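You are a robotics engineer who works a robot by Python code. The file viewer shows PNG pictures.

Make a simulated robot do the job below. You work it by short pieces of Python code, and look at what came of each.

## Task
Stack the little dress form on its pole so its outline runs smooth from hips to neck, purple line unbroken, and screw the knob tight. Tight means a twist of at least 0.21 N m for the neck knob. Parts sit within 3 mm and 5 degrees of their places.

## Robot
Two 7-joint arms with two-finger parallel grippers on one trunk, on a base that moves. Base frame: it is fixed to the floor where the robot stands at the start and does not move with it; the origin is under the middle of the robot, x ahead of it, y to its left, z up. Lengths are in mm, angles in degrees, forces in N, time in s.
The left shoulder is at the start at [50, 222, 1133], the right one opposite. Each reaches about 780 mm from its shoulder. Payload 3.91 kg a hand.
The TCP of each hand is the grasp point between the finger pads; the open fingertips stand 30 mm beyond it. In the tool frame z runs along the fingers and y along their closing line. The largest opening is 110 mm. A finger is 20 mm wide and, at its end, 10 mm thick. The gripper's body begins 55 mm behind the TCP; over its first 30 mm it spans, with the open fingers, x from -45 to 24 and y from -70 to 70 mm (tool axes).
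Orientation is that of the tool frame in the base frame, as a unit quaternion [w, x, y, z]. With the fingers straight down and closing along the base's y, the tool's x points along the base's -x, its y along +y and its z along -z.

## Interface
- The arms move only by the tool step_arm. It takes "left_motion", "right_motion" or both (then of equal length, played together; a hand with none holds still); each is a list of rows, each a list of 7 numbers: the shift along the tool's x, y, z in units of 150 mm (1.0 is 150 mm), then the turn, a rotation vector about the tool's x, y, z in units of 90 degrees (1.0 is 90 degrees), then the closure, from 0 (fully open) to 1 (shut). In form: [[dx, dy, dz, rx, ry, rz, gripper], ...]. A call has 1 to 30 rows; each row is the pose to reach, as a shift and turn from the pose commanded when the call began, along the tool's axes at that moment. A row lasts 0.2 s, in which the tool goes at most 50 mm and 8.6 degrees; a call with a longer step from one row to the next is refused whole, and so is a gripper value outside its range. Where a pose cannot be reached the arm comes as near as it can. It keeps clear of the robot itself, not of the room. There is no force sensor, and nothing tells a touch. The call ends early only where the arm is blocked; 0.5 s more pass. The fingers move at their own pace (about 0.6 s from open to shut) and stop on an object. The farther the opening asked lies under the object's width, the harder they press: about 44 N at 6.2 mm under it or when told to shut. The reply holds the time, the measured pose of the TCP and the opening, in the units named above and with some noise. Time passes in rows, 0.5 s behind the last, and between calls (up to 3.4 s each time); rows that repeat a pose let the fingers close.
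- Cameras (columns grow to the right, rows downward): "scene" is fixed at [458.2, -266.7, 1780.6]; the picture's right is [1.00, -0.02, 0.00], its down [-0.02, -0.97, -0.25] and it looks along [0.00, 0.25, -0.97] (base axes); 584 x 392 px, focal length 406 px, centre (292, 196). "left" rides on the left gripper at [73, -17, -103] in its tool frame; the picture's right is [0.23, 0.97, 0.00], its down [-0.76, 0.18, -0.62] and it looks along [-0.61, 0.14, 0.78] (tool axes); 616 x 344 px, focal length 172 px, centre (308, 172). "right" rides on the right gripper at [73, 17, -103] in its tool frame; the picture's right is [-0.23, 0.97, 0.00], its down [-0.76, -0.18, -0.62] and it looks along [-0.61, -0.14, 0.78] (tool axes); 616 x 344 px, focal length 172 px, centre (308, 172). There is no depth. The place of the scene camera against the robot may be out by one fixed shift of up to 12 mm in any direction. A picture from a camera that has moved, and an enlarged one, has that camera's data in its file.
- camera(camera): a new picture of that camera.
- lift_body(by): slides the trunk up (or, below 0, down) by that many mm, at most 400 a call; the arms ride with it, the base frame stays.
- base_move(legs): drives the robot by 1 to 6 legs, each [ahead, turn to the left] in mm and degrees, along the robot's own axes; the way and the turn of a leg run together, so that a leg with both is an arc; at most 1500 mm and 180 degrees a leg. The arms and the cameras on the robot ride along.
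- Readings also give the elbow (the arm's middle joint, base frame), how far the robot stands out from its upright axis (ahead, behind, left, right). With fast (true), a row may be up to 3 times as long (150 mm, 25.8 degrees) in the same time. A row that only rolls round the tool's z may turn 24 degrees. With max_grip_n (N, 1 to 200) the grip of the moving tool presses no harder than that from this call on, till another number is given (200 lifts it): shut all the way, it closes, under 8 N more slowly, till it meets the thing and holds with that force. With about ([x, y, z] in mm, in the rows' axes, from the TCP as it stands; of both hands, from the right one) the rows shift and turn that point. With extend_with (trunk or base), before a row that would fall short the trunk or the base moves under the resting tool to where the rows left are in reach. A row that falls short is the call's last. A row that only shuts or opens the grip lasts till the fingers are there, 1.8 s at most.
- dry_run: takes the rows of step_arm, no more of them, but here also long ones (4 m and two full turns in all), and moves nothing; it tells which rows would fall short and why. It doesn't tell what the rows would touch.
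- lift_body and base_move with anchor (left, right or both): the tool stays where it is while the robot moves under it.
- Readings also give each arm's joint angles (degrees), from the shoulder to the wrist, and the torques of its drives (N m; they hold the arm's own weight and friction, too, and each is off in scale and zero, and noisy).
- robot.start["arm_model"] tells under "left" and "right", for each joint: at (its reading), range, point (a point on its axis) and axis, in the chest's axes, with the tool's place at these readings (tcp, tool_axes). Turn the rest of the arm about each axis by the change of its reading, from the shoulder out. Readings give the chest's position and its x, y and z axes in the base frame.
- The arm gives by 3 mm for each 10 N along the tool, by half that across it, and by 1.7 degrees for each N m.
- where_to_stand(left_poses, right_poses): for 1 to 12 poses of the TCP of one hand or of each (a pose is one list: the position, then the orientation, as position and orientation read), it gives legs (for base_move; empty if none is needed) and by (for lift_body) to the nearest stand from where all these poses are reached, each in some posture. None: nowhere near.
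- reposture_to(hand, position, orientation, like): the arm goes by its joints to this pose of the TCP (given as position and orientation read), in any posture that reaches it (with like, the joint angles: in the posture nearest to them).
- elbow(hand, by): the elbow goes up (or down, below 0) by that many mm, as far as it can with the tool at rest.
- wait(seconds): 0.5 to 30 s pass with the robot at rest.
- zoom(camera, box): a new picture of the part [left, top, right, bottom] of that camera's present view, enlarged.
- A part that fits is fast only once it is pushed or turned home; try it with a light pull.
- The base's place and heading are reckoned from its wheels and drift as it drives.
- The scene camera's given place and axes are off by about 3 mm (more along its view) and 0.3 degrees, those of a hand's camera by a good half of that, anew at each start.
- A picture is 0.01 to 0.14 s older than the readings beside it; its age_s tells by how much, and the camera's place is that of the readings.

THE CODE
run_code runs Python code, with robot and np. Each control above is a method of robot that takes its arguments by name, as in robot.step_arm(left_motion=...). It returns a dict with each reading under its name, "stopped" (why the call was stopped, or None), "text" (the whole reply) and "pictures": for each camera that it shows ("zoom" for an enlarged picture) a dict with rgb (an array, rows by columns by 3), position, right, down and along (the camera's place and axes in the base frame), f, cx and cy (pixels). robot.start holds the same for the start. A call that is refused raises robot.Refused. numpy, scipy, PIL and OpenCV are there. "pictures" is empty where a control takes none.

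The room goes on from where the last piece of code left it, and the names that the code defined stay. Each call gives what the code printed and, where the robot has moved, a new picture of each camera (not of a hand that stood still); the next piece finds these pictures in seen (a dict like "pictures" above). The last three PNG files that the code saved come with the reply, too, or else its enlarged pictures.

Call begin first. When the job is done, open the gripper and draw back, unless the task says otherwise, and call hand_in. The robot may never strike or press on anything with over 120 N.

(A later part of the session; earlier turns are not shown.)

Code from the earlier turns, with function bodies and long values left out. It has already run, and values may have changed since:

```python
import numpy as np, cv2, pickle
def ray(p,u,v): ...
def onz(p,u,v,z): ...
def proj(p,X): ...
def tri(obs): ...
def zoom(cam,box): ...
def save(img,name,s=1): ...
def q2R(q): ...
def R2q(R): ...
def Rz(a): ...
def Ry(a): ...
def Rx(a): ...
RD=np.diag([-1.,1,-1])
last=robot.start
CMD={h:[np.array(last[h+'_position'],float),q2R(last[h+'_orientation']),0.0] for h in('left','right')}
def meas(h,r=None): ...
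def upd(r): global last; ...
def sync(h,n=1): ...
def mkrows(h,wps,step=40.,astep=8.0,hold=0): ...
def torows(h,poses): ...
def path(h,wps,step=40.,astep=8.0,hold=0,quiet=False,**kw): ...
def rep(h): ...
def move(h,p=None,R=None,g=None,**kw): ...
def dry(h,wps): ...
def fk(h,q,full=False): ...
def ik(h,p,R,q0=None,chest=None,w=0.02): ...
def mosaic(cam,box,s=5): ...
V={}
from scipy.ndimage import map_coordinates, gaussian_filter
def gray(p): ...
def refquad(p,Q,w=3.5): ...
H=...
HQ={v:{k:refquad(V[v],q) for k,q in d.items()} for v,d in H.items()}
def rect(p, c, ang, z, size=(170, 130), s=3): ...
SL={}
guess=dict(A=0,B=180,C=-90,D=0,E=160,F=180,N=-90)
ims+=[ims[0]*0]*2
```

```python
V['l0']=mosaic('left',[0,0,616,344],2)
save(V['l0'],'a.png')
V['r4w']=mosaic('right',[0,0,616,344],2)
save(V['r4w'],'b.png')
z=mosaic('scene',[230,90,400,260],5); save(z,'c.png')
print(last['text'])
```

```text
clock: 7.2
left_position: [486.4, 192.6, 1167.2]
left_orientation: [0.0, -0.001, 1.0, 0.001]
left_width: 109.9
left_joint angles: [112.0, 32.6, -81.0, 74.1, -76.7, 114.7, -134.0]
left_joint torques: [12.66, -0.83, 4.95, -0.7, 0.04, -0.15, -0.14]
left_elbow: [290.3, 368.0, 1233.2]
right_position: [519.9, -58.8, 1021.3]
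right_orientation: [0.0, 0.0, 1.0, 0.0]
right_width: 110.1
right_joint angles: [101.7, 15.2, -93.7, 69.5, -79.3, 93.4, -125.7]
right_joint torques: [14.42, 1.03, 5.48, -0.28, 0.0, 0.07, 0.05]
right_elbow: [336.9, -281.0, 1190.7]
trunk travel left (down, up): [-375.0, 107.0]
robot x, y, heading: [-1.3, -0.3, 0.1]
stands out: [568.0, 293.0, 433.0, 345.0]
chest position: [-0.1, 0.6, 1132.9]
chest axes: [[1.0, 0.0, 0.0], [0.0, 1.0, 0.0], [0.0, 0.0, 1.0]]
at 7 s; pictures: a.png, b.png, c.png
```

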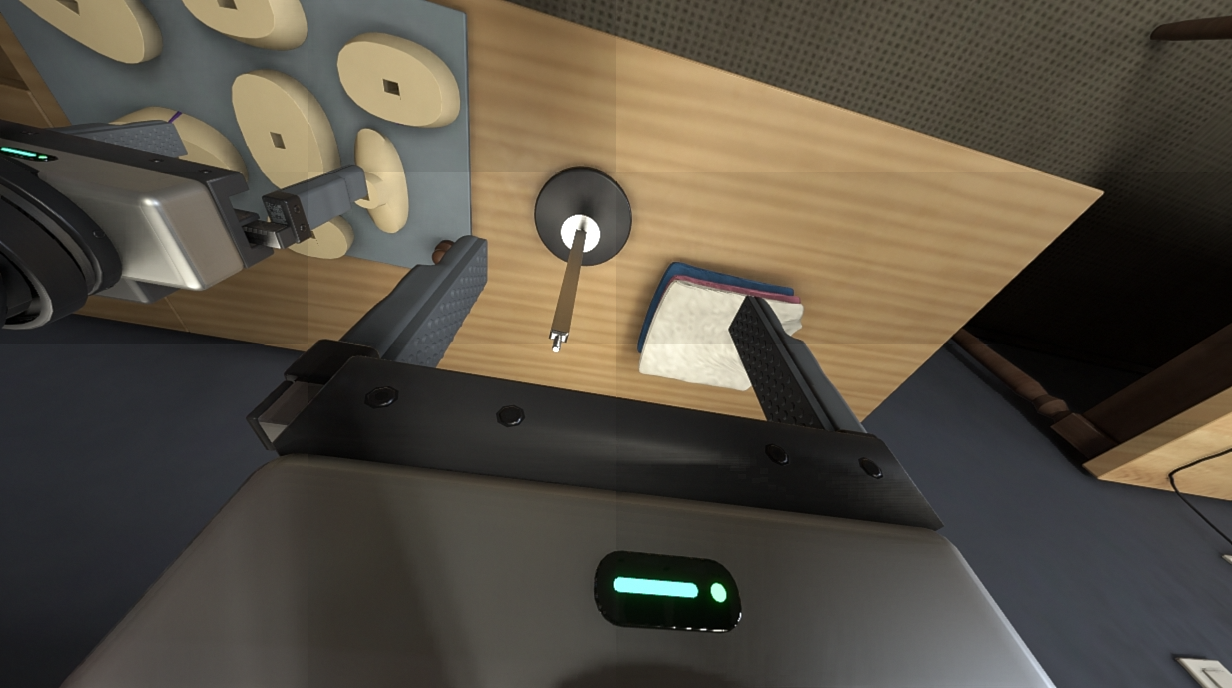

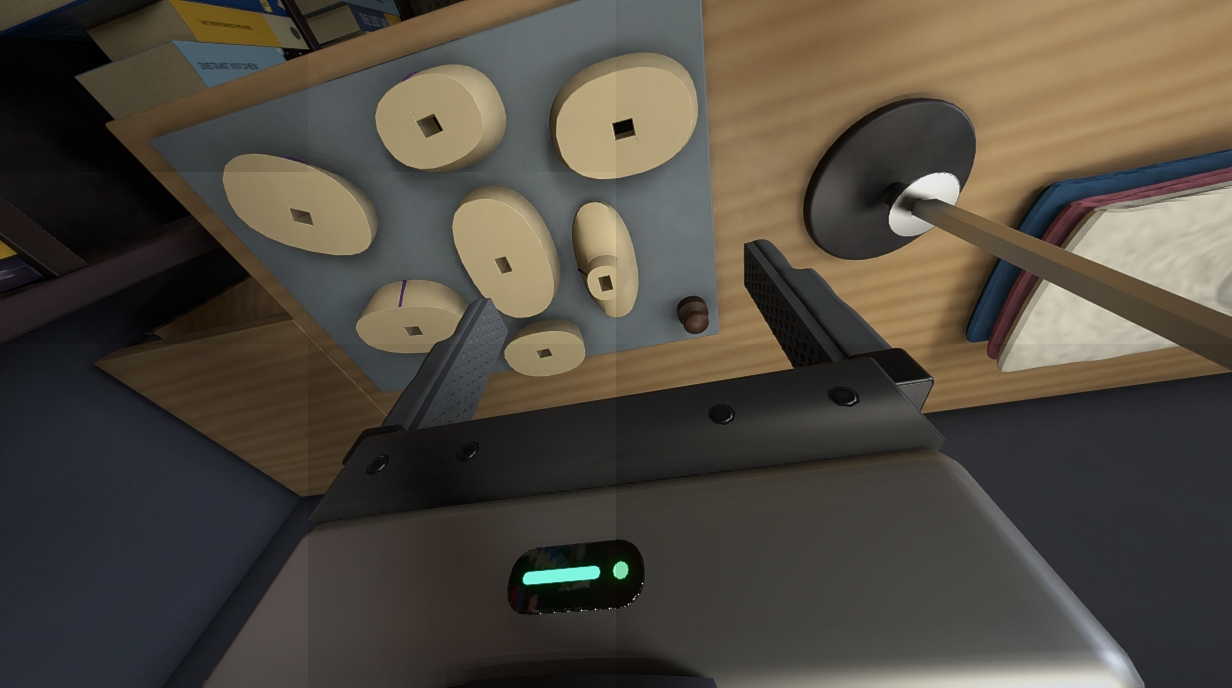

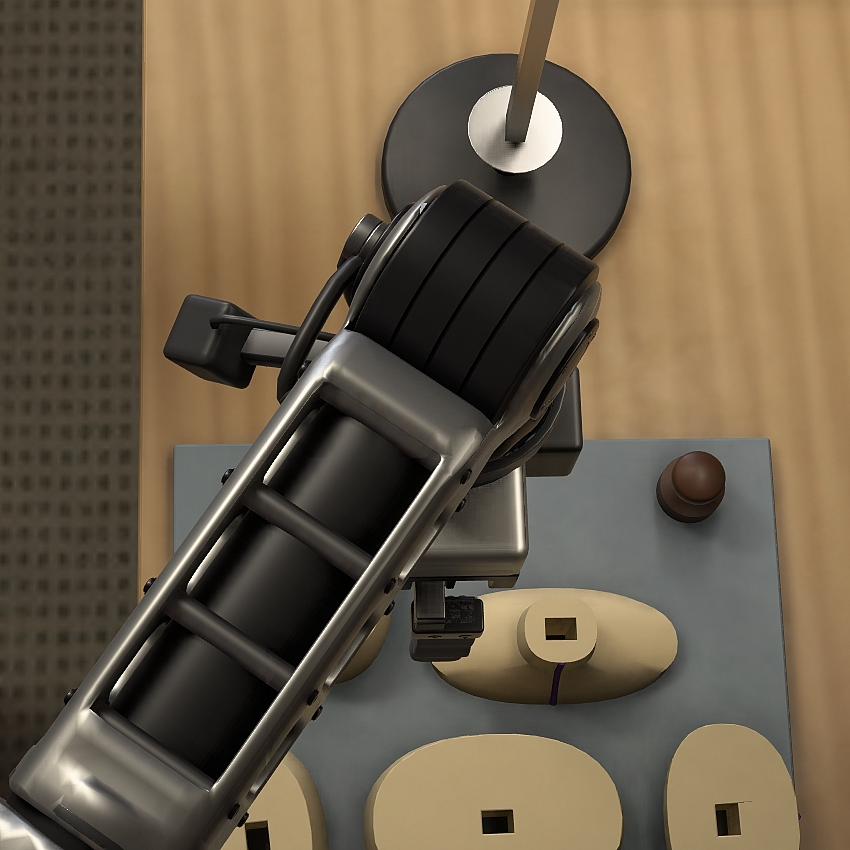

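```python
def RT(head,th=0):
    h=np.array([np.cos(np.radians(head)),np.sin(np.radians(head)),0]);u=np.array([0,0,1.]);s,c=np.sin(np.radians(th)),np.cos(np.radians(th))
    z=s*h-c*u;x=c*h+s*u
    return np.stack([x,np.cross(z,x),z],1)
for dx in (80,120,160):
  for dz in (0,-60):
    ch=(np.array([dx,0,1133.+dz]),np.eye(3)); print('base',dx,dz)
    q=None
    for n,p,R in [('pickC',[560,-173,840],RT(181)),('pickD',[666,-173,840],RT(92)),('pickE',[482,-317,840],RT(62)),('stage',[445,150,836],RT(90)),('tilt',[445,136,835],RT(90,48)),('over',[575,146,1135],RT(90,48)),('low',[575,146,900],RT(90,48)),('neckover',[575,160,1130],RT(90,0))]:
        q,e=ik('right',p,R,q,ch); print('  ',n,np.round(q),round(e,1),'elbow',np.round(fk('right',q,True)[2][3]+ch[0]))
# bookshelf
w=V['r4w']; 
```

```text
base 80 0
   pickC [  86.   36. -104.   89.  -93.   74. -127.] 0.0 elbow [ 380. -384. 1111.]
   pickD [  83.   19. -101.   50.  -87.   76.  -61.] 0.0 elbow [ 416. -300. 1097.]
   pickE [  84.   67. -103.  107.  -98.   73.  -20.] 0.0 elbow [ 265. -488. 1115.]
   stage [  79.  -14. -100.   71.  -98.   80.   -3.] 0.0 elbow [ 409. -132. 1078.]
   tilt [  61.   16.  -90.   97. -108.   38.  -14.] 0.0 elbow [ 386. -286.  993.]
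   over [ 91.   2. -64.  65. -78.  71. -28.] 0.0 elbow [ 428. -216. 1149.]
   low [ 67.   5. -74.  67. -87.  53. -41.] 0.0 elbow [ 407. -230. 1023.]
   neckover [113. -23. -90.  30. -72.  97. -35.] 27.3 elbow [ 375.  -88. 1238.]
base 80 -60
   pickC [  92.   38. -101.   92.  -89.   80. -127.] 0.0 elbow [ 376. -391. 1077.]
   pickD [  90.   21. -100.   54.  -84.   82.  -59.] 0.0 elbow [ 415. -310. 1069.]
   pickE [  93.   69. -102.  110.  -92.   81.  -20.] 0.0 elbow [ 257. -492. 1075.]
   stage [ 88. -13. -97.  75. -90.  83.  -2.] 0.0 elbow [ 415. -135. 1060.]
   tilt [  68.   17.  -87.  102. -105.   43.   -8.] 0.0 elbow [ 400. -290.  966.]
   over [ 99.  -1. -61.  57. -75.  77. -29.] 0.0 elbow [ 423. -200. 1127.]
   low [ 73.   6. -72.  70. -85.  57. -36.] 0.0 elbow [ 417. -234.  992.]
   neckover [120. -23. -90.  26. -67.  99. -37.] 39.7 elbow [ 361.  -88. 1206.]
base 120 0
   pickC [  86.   41. -105.  100.  -96.   74. -121.] 0.0 elbow [ 406. -403. 1113.]
   pickD [  84.   27. -101.   68.  -90.   76.  -51.] 0.0 elbow [ 442. -340. 1102.]
   pickE [  84.   73. -104.  117. -101.   73.  -16.] 0.0 elbow [ 276. -500. 1116.]
   stage [  78.  -13.  -99.   80. -100.   82.    5.] 0.0 elbow [ 449. -135. 1071.]
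   tilt [  59.   17.  -91.  105. -119.   40.   -3.] 0.0 elbow [ 419. -292.  985.]
   over [ 89.   5. -62.  77. -82.  71. -19.] 0.0 elbow [ 468. -232. 1136.]
   low [ 65.   9. -75.  79. -94.  52. -31.] 0.0 elbow [ 441. -250. 1011.]
   neckover [115. -23. -90.  35. -69. 100. -30.] 11.8 elbow [ 411.  -88. 1245.]
base 120 -60
   pickC [  92.   43. -101.  103.  -90.   80. -121.] 0.0 elbow [ 402. -410. 1079.]
   pickD [  91.   29. -100.   71.  -86.   81.  -50.] 0.0 elbow [ 441. -348. 1074.]
   pickE [  93.   75. -102.  120.  -94.   82.  -17.] 0.0 elbow [ 267. -504. 1073.]
   stage [ 87. -13. -96.  83. -92.  84.   6.] 0.0 elbow [ 455. -137. 1057.]
   tilt [  67.   18.  -88.  110. -115.   44.    3.] 0.0 elbow [ 436. -294.  958.]
   over [ 96.   2. -59.  71. -79.  76. -19.] 0.0 elbow [ 465. -217. 1114.]
   low [ 71.   9. -72.  83. -92.  57. -26.] 0.0 elbow [ 452. -252.  980.]
   neckover [122. -23. -90.  30. -64. 103. -32.] 23.9 elbow [ 396.  -88. 1214.]
base 160 0
   pickC [  86.   45. -106.  110.  -99.   74. -114.] 0.0 elbow [ 433. -419. 1113.]
   pickD [  84.   33. -101.   81.  -93.   76.  -43.] 0.0 elbow [ 468. -370. 1103.]
   pickE [  82.   79. -104.  125. -104.   73.  -13.] 0.0 elbow [ 286. -510. 1117.]
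   stage [  76.  -13.  -99.   87. -103.   84.   12.] 0.0 elbow [ 486. -134. 1061.]
   tilt [  56.   18.  -92.  112. -129.   43.    6.] 0.0 elbow [ 450. -294.  971.]
   over [ 86.   7. -60.  88. -87.  72. -10.] 0.0 elbow [ 508. -240. 1124.]
   low [  62.   12.  -75.   90. -101.   52.  -22.] 0.0 elbow [ 473. -264.  999.]
   neckover [110. -23. -75.  42. -82. 108. -21.] 0.1 elbow [ 459.  -88. 1229.]
base 160 -60
   pickC [  93.   47. -102.  113.  -92.   80. -115.] 0.0 elbow [ 428. -425. 1079.]
   pickD [  91.   35. -100.   84.  -88.   81.  -43.] 0.0 elbow [ 466. -376. 1076.]
   pickE [  92.   81. -102.  128.  -96.   82.  -15.] 0.0 elbow [ 275. -513. 1071.]
   stage [ 86. -14. -96.  90. -94.  85.  14.] 0.0 elbow [ 494. -133. 1052.]
   tilt [  64.   17.  -89.  117. -124.   47.   12.] 0.0 elbow [ 471. -292.  947.]
   over [ 94.   4. -57.  82. -82.  76. -10.] 0.0 elbow [ 507. -226. 1103.]
   low [ 68.  12. -72.  93. -99.  57. -17.] 0.0 elbow [ 486. -263.  967.]
   neckover [124. -23. -90.  36. -60. 105. -27.] 9.8 elbow [ 430.  -88. 1223.]
at 7 s; pictures: none, as the robot has not moved
```

```python
move('left',[400,330,1150],RD,0)
move('right',[480,-140,1080],RT(90),0); upd(robot.wait(seconds=0.5))
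V['b1']=mosaic('right',[0,0,616,344],2); save(V['b1'],'a.png')
move('right',[380,-100,1080],RT(90),0); upd(robot.wait(seconds=0.5))
V['b2']=mosaic('right',[0,0,616,344],2); save(V['b2'],'b.png')
print(last['text'])
```

```text
left pos [ 398.   329.1 1151.1] err [-2.  -0.9  1.1] rot err [-0.11 -0.23  0.11] w 109.9 q [128.5, 61.9, -100.3, 96.8, -68.7, 111.2, -142.8] t 8.6
right pos [ 479.5 -140.6 1080. ] err [-0.5 -0.6  0. ] rot err [ 0.16 -0.16 -0.32] w 110.1 q [112.1, 31.2, -96.5, 85.1, -71.7, 96.4, -35.8] t 11.4
right pos [ 380.6  -98.8 1079.4] err [ 0.6  1.2 -0.6] rot err [ 0.08 -0.24 -0.08] w 110.1 q [115.9, 33.6, -94.1, 107.9, -66.7, 93.1, -15.8] t 13.0
clock: 13.5
left_position: [397.8, 329.3, 1151.0]
left_orientation: [-0.001, -0.001, 1.0, 0.001]
left_width: 109.9
left_joint angles: [128.5, 61.8, -100.3, 96.7, -68.7, 111.3, -142.7]
left_joint torques: [8.8, -4.34, 5.13, -1.52, 0.04, -0.16, -0.13]
left_elbow: [177.2, 472.7, 1228.0]
right_position: [380.5, -98.4, 1079.4]
right_orientation: [0.0, 0.707, 0.707, 0.002]
right_width: 110.1
right_joint angles: [115.8, 33.6, -94.1, 107.7, -66.6, 93.1, -15.9]
right_joint torques: [10.75, -0.7, 5.42, -1.8, -0.01, 0.04, 0.04]
right_elbow: [282.9, -372.6, 1244.2]
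trunk travel left (down, up): [-375.0, 107.0]
robot x, y, heading: [-1.3, -0.3, 0.1]
stands out: [451.0, 293.0, 540.0, 429.0]
chest position: [-0.6, -1.1, 1133.8]
chest axes: [[1.0, 0.0, 0.0], [0.0, 1.0, 0.0], [0.0, 0.0, 1.0]]
at 13 s; pictures: scene, right, left, a.png, b.png
```

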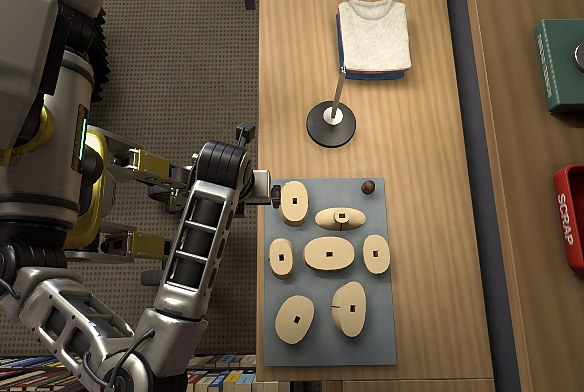

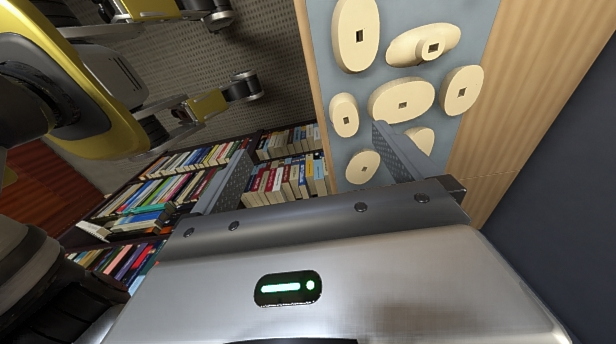

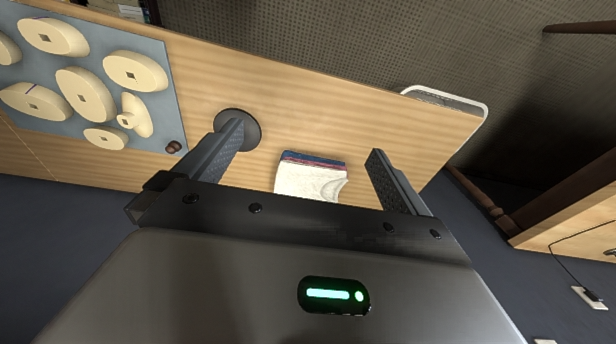

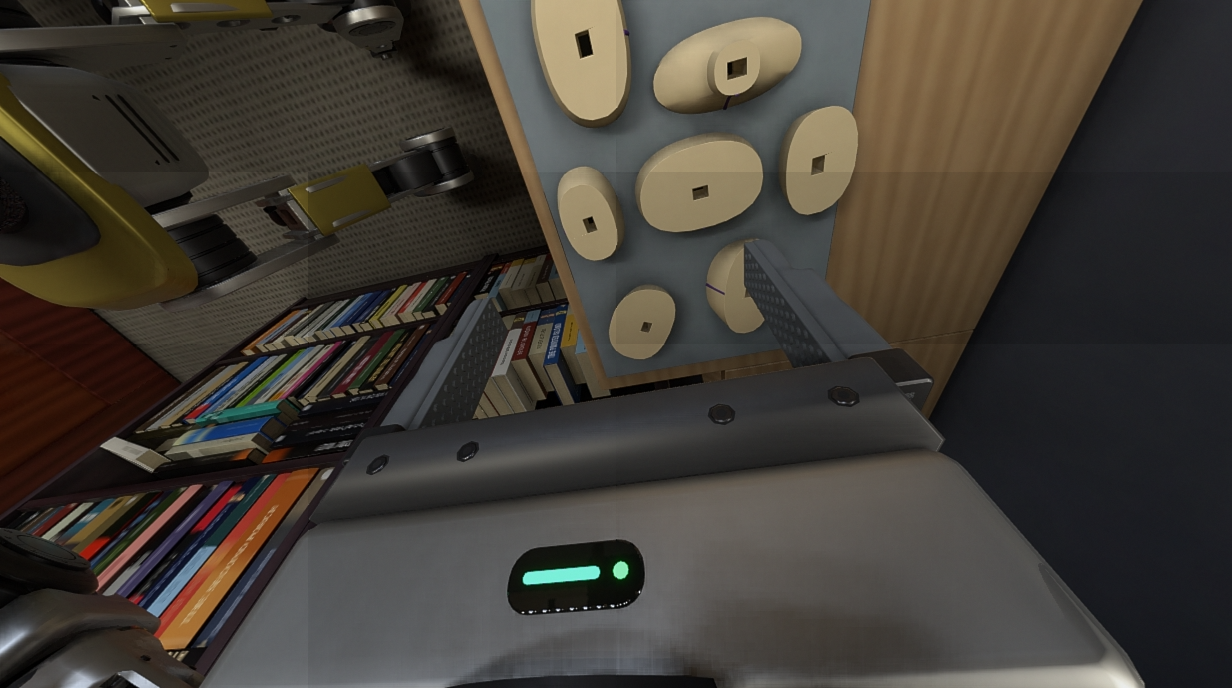

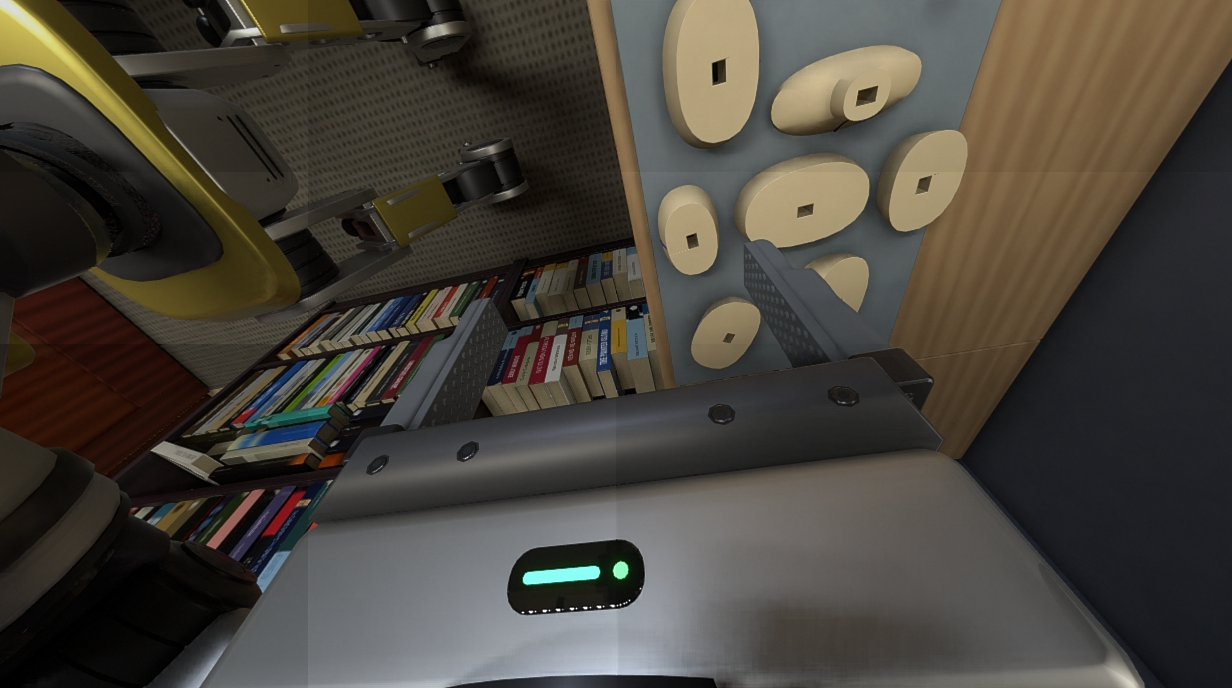

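```python
b1,b2=V['b1'],V['b2']
print('floor line',onz(b1,487,256,0),onz(b1,300,300,0),onz(b2,517,261,0),onz(b2,334,303,0),onz(b2,630,239,0))
print('white book',tri([(b1,102,445),(b2,152,450)]))
print('wheel',tri([(b1,470,175),(b2,526,187)]))
print('table corner',tri([(b1,608,390),(V['r4w'],107,123)]))
print('edge',onz(b2,588,10,805),onz(b2,640,290,805))
```

```text
floor line [ -76.7  -477.03    0.  ] [-881.23 -477.45    0.  ] [ -77.25 -478.74    0.  ] [-858.99 -479.46    0.  ] [ 343.8  -492.23    0.  ]
white book (array([-846.4 , -467.79,  688.8 ]), [array([-0.2,  0.3]), array([ 0.2, -0.3])])
wheel (array([ 186.41, -160.33,  454.97]), [array([-0. ,  1.2]), array([ 0.1, -1.1])])
table corner (array([ 380.47, -502.14,  752.13]), [array([-0.9,  0.8]), array([3.8, 1.9])])
edge [385.65  15.35 805.  ] [ 379.14 -241.93  805.  ]
at 13 s; pictures: none, as the robot has not moved
```

```python
print('elbow in earlier look pose',fk('right',[102.5,41.7,-95.3,75.6,-81.8,95.1,-146.1],True)[2][3]+[0,0,1133])
for dx,dy in ((100,120),(100,150)):
    ch=(np.array([dx,dy,1133.]),np.eye(3)); print('base',dx,dy)
    q=None
    for n,p,R in [('pickC',[560,-173,840],RT(181)),('pickD',[666,-173,840],RT(-88)),('pickD',[666,-173,840],RT(92)),('pickE',[482,-317,840],RT(62)),('pickF',[607,-294,840],RT(82)),('aboveF',[607,-294,980],RT(82)),('knob',[660,-5,830],RT(90)),('stage',[445,150,836],RT(90)),('tilt',[445,136,835],RT(90,48)),('over',[575,146,1135],RT(90,48)),('low',[575,146,900],RT(90,48)),('neckover',[575,160,1130],RT(90,0))]:
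        q,e=ik('right',p,R,q,ch); print('  ',n,np.round(q),round(e,1),'elbow',np.round(fk('right',q,True)[2][3]+ch[0]))
```

```text
elbow in earlier look pose [ 280.29 -405.35 1182.15]
base 100 120
   pickC [  92.   54. -113.   94.  -90.   69. -141.] 0.0 elbow [ 341. -331. 1133.]
   pickD [ 107.   36. -147.   96. -125.   35. -172.] 109.8 elbow [ 392. -267. 1190.]
   pickD [  96.   31. -128.   58.  -65.   64.  -73.] 0.0 elbow [ 413. -243. 1149.]
   pickE [ 108.   78. -131.  100.  -90.   67.  -42.] 0.0 elbow [ 227. -390. 1145.]
   pickF [  96.   53. -122.   69.  -76.   66.  -70.] 0.0 elbow [ 343. -330. 1141.]
   aboveF [ 112.   56. -119.   72.  -75.   84.  -69.] 0.0 elbow [ 323. -338. 1193.]
   knob [  90.   15. -116.   58.  -76.   68.  -50.] 0.0 elbow [ 442. -164. 1123.]
   stage [  95.    5. -115.  101.  -90.   65.    5.] 0.0 elbow [ 448. -112. 1148.]
   tilt [  78.   37. -112.  114.  -96.   21.  -19.] 0.0 elbow [ 393. -266. 1075.]
   over [101.  28. -81.  86. -57.  63. -33.] 0.0 elbow [ 417. -224. 1186.]
   low [ 77.  29. -91.  87. -68.  44. -47.] 0.0 elbow [ 412. -230. 1071.]
   neckover [117.  -1. -96.  57. -64.  99. -31.] 0.0 elbow [ 416.  -75. 1266.]
base 100 150
   pickC [  92.   57. -113.   92.  -90.   69. -146.] 0.0 elbow [ 328. -311. 1132.]
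   pickD [ 106.   40. -147.   95. -129.   35. -172.] 115.7 elbow [ 381. -254. 1183.]
   pickD [  95.   34. -126.   56.  -67.   66.  -76.] 0.0 elbow [ 405. -226. 1142.]
   pickE [ 105.   80. -126.   95.  -89.   68.  -48.] 0.0 elbow [ 218. -363. 1138.]
   pickF [  93.   54. -118.   64.  -76.   68.  -76.] 0.0 elbow [ 338. -304. 1133.]
   aboveF [ 110.   57. -116.   67.  -77.   86.  -74.] 0.0 elbow [ 319. -312. 1185.]
   knob [  89.   20. -114.   60.  -78.   69.  -52.] 0.0 elbow [ 436. -157. 1120.]
   stage [  92.   12. -113.  106.  -94.   68.    4.] 0.0 elbow [ 445. -117. 1136.]
   tilt [  74.   44. -106.  115.  -91.   25.  -29.] 0.0 elbow [ 368. -264. 1064.]
   over [100.  33. -80.  87. -56.  65. -35.] 0.0 elbow [ 407. -216. 1181.]
   low [ 76.  34. -90.  89. -66.  45. -51.] 0.0 elbow [ 400. -221. 1069.]
   neckover [117.   4. -96.  63. -64.  99. -30.] 0.0 elbow [ 416.  -75. 1267.]
at 13 s; pictures: none, as the robot has not moved
```

```python
move('right',[400,-70,1160],RT(90),0)
print(last['stands out'],last['right_elbow'])
r=upd(robot.base_move(legs=[[-200,0],[0,35],[262,0],[0,-35]]))
print(r['text'])
```

```text
right pos [ 400.7  -67.6 1161.9] err [0.7 2.4 1.9] rot err [0. 0. 0.] w 110.1 q [121.2, 24.0, -89.1, 91.1, -60.8, 102.4, -19.6] t 14.5
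[469.0, 293.0, 540.0, 384.0] [289.7, -323.3, 1280.2]
clock: 21.0
left_position: [404.9, 491.1, 1150.1]
left_orientation: [-0.001, -0.008, 1.0, 0.0]
left_width: 109.9
left_joint angles: [128.5, 61.7, -100.0, 96.4, -68.7, 111.6, -142.8]
left_joint torques: [9.02, -4.15, 5.3, -1.22, 0.04, -0.22, -0.16]
left_elbow: [181.7, 631.5, 1230.6]
right_position: [411.1, 94.3, 1160.0]
right_orientation: [0.001, 0.701, 0.713, 0.002]
right_width: 110.1
right_joint angles: [122.3, 24.1, -90.2, 91.0, -60.0, 101.7, -20.0]
right_joint torques: [11.29, 0.2, 4.76, -2.09, -0.04, 0.09, 0.07]
right_elbow: [303.5, -166.6, 1280.3]
trunk travel left (down, up): [-374.0, 109.0]
robot x, y, heading: [10.4, 151.5, 0.7]
stands out: [469.0, 293.0, 540.0, 383.0]
chest position: [10.6, 154.8, 1132.6]
chest axes: [[0.9999, 0.0147, 0.0001], [-0.0147, 0.9999, -0.0004], [-0.0001, 0.0003, 1.0]]
at 21 s; pictures: scene, right, left
```

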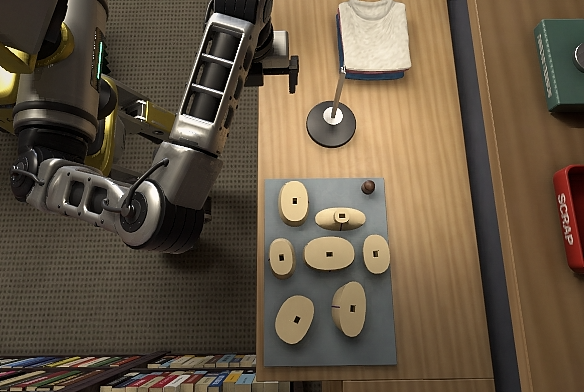

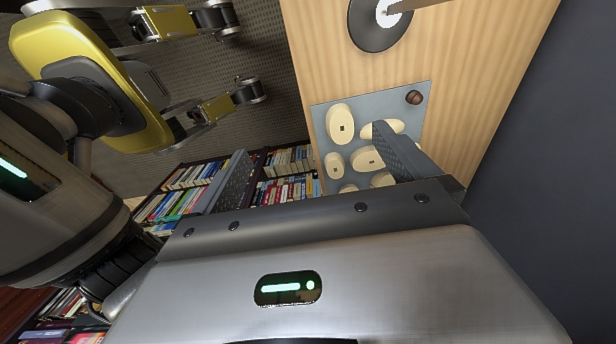

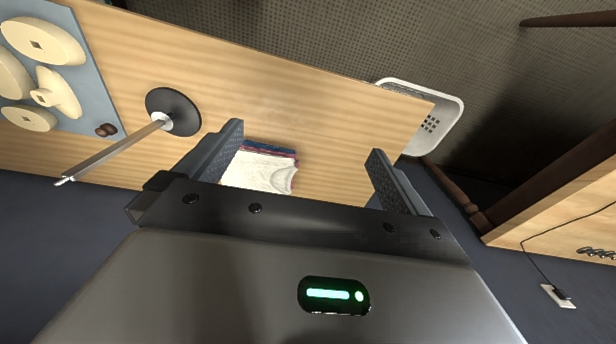

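```python
r=upd(robot.base_move(legs=[[90,0]])); r=upd(robot.wait(seconds=1))
print(r['text'])
b0=np.array([-1.3,-0.3,0.1]); b1_=np.array(r['robot x, y, heading'])
for h in CMD:
    Rr=Rz(b1_[2]-b0[2]); CMD[h][0]=Rr@(CMD[h][0]-[b0[0],b0[1],0])+[b1_[0],b1_[1],0]; CMD[h][1]=Rr@CMD[h][1]; rep(h)
```

```text
clock: 23.5
left_position: [494.2, 490.8, 1150.1]
left_orientation: [-0.001, -0.008, 1.0, 0.0]
left_width: 109.9
left_joint angles: [128.5, 61.7, -100.0, 96.4, -68.7, 111.6, -142.8]
left_joint torques: [8.64, -4.48, 5.16, -1.5, 0.05, -0.16, -0.13]
left_elbow: [269.1, 635.0, 1227.7]
right_position: [499.6, 93.4, 1160.5]
right_orientation: [0.001, 0.701, 0.713, 0.002]
right_width: 110.1
right_joint angles: [122.3, 24.1, -90.3, 91.0, -60.0, 101.7, -20.0]
right_joint torques: [11.68, 0.57, 5.34, -2.17, -0.03, 0.0, 0.09]
right_elbow: [394.8, -164.7, 1281.3]
trunk travel left (down, up): [-374.0, 109.0]
robot x, y, heading: [100.1, 158.2, 0.6]
stands out: [469.0, 293.0, 539.0, 383.0]
chest position: [100.1, 155.6, 1132.8]
chest axes: [[0.9999, 0.014, 0.0], [-0.014, 0.9999, 0.0], [0.0, 0.0, 1.0]]
left pos [ 494.2  490.8 1150.1] err [-4.3  -1.19  0.1 ] rot err [-0.    0.11  0.42] w 109.9 q [128.5, 61.7, -100.0, 96.4, -68.7, 111.6, -142.8] t 23.5
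right pos [ 499.6   93.4 1160.5] err [-2.39  1.4   0.5 ] rot err [ 0.08 -0.24  0.47] w 110.1 q [122.3, 24.1, -90.3, 91.0, -60.0, 101.7, -20.0] t 23.5
at 24 s; pictures: scene, right, left
```

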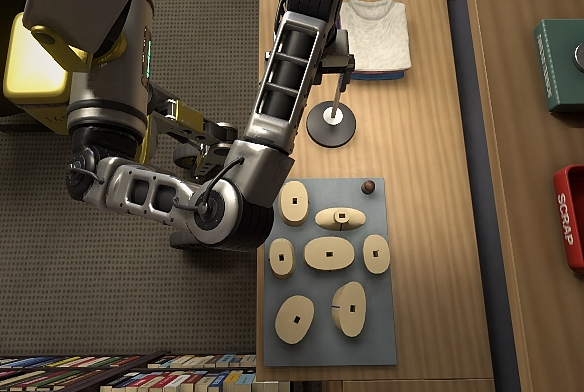

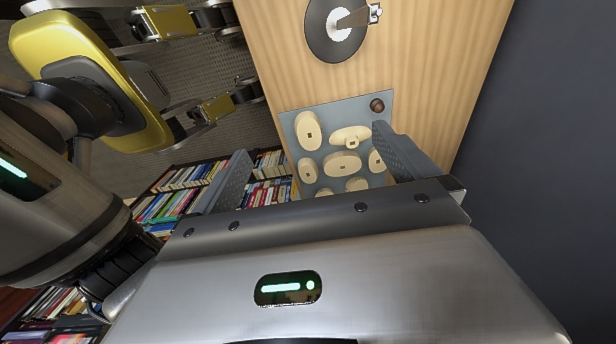

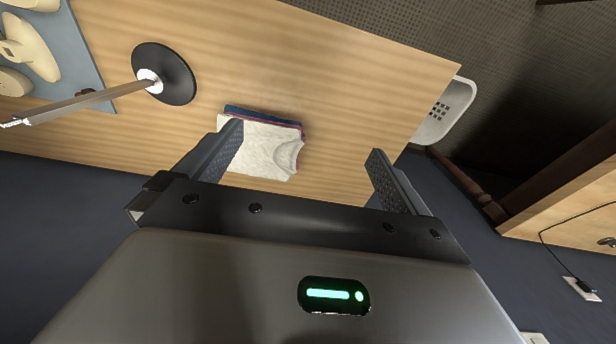

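```python
sync('left');sync('right')
def settle(): return upd(robot.wait(seconds=0.6))
def look(h,name,box=(100,0,520,175),s=4):
    settle(); V[name]=mosaic(h,box,s); return V[name]
move('right',[500,-30,1160],RT(90),0)
views={'c1':([560,-120,1010],RT(180)),'c2':([540,-110,1010],RT(90)),'c3':([540,-170,950],RT(90,48)),'c4':([540,-290,960],RT(90,35)),'c5':([600,-170,1000],RT(0)),'c6':([570,-170,1000],RT(-80))}
for n,(p,R) in views.items():
    move('right',p,R,0); look('right',n); print(last['right_elbow'],last['chest position'])
def over(p,pts,col=(255,0,0),r=3,im=None):
    im=p['rgb'].copy() if im is None else im
    for u,v in np.atleast_2d(proj(p,pts)):
        if abs(u)<1e4 and abs(v)<1e4: cv2.circle(im,(int(u),int(v)),r,col,-1)
    return im
ims=[over(V[n],[SL[k]['c'] for k in SL]) for n in views]
for i,f in enumerate('abc'): save(np.vstack(ims[2*i:2*i+2]),f+'.png')
```

```text
right pos [ 500.   -29.2 1158.5] err [ 0.   0.8 -1.5] rot err [ 0.24  0.24 -0.16] w 110.1 q [124.8, 44.2, -93.7, 98.8, -61.2, 106.0, -31.1] t 24.8
right pos [ 559.5 -119.4 1009.3] err [-0.5  0.6 -0.7] rot err [ 0.11 -0.11  0.  ] w 110.1 q [103.1, 56.1, -95.0, 97.6, -82.0, 94.7, -137.7] t 27.6
[334.9, -296.0, 1172.3] [99.8, 156.7, 1133.8]
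right pos [ 540.3 -109.9 1009.9] err [ 0.3  0.1 -0.1] rot err [ 0.08  0.24 -0.49] w 110.1 q [107.9, 57.2, -99.5, 102.8, -79.3, 93.4, -43.7] t 31.1
[327.1, -302.5, 1180.3] [99.7, 156.3, 1128.5]
right pos [ 539.7 -171.7  950.3] err [-0.3 -1.7  0.3] rot err [ 0.06 -0.07  0.15] w 110.1 q [84.9, 74.3, -94.0, 83.9, -41.6, 76.2, -90.0] t 33.3
[256.7, -344.6, 1123.1] [99.3, 156.8, 1132.8]
right pos [ 539.1 -290.2  958.9] err [-0.9 -0.2 -1.1] rot err [ 0.13  0.1  -0.05] w 110.1 q [88.3, 74.5, -91.6, 66.7, -54.3, 91.5, -97.4] t 35.1
[256.5, -346.7, 1128.4] [99.3, 156.8, 1132.8]
right pos [ 599.2 -169.6  999.7] err [-0.8  0.4 -0.3] rot err [ 0.    0.11 -0.34] w 110.1 q [106.3, 54.4, -103.0, 83.8, -80.6, 91.5, 29.5] t 38.5
[339.8, -291.4, 1180.9] [99.3, 156.7, 1129.6]
right pos [ 569.5 -168.3 1000.2] err [-0.5  1.7  0.2] rot err [-0.01  0.16 -0.51] w 110.1 q [109.3, 59.5, -105.2, 92.9, -80.2, 91.1, 113.5] t 41.4
[314.8, -308.7, 1181.8] [99.3, 156.7, 1129.6]
at 42 s; pictures: scene, right, a.png, b.png, c.png
```

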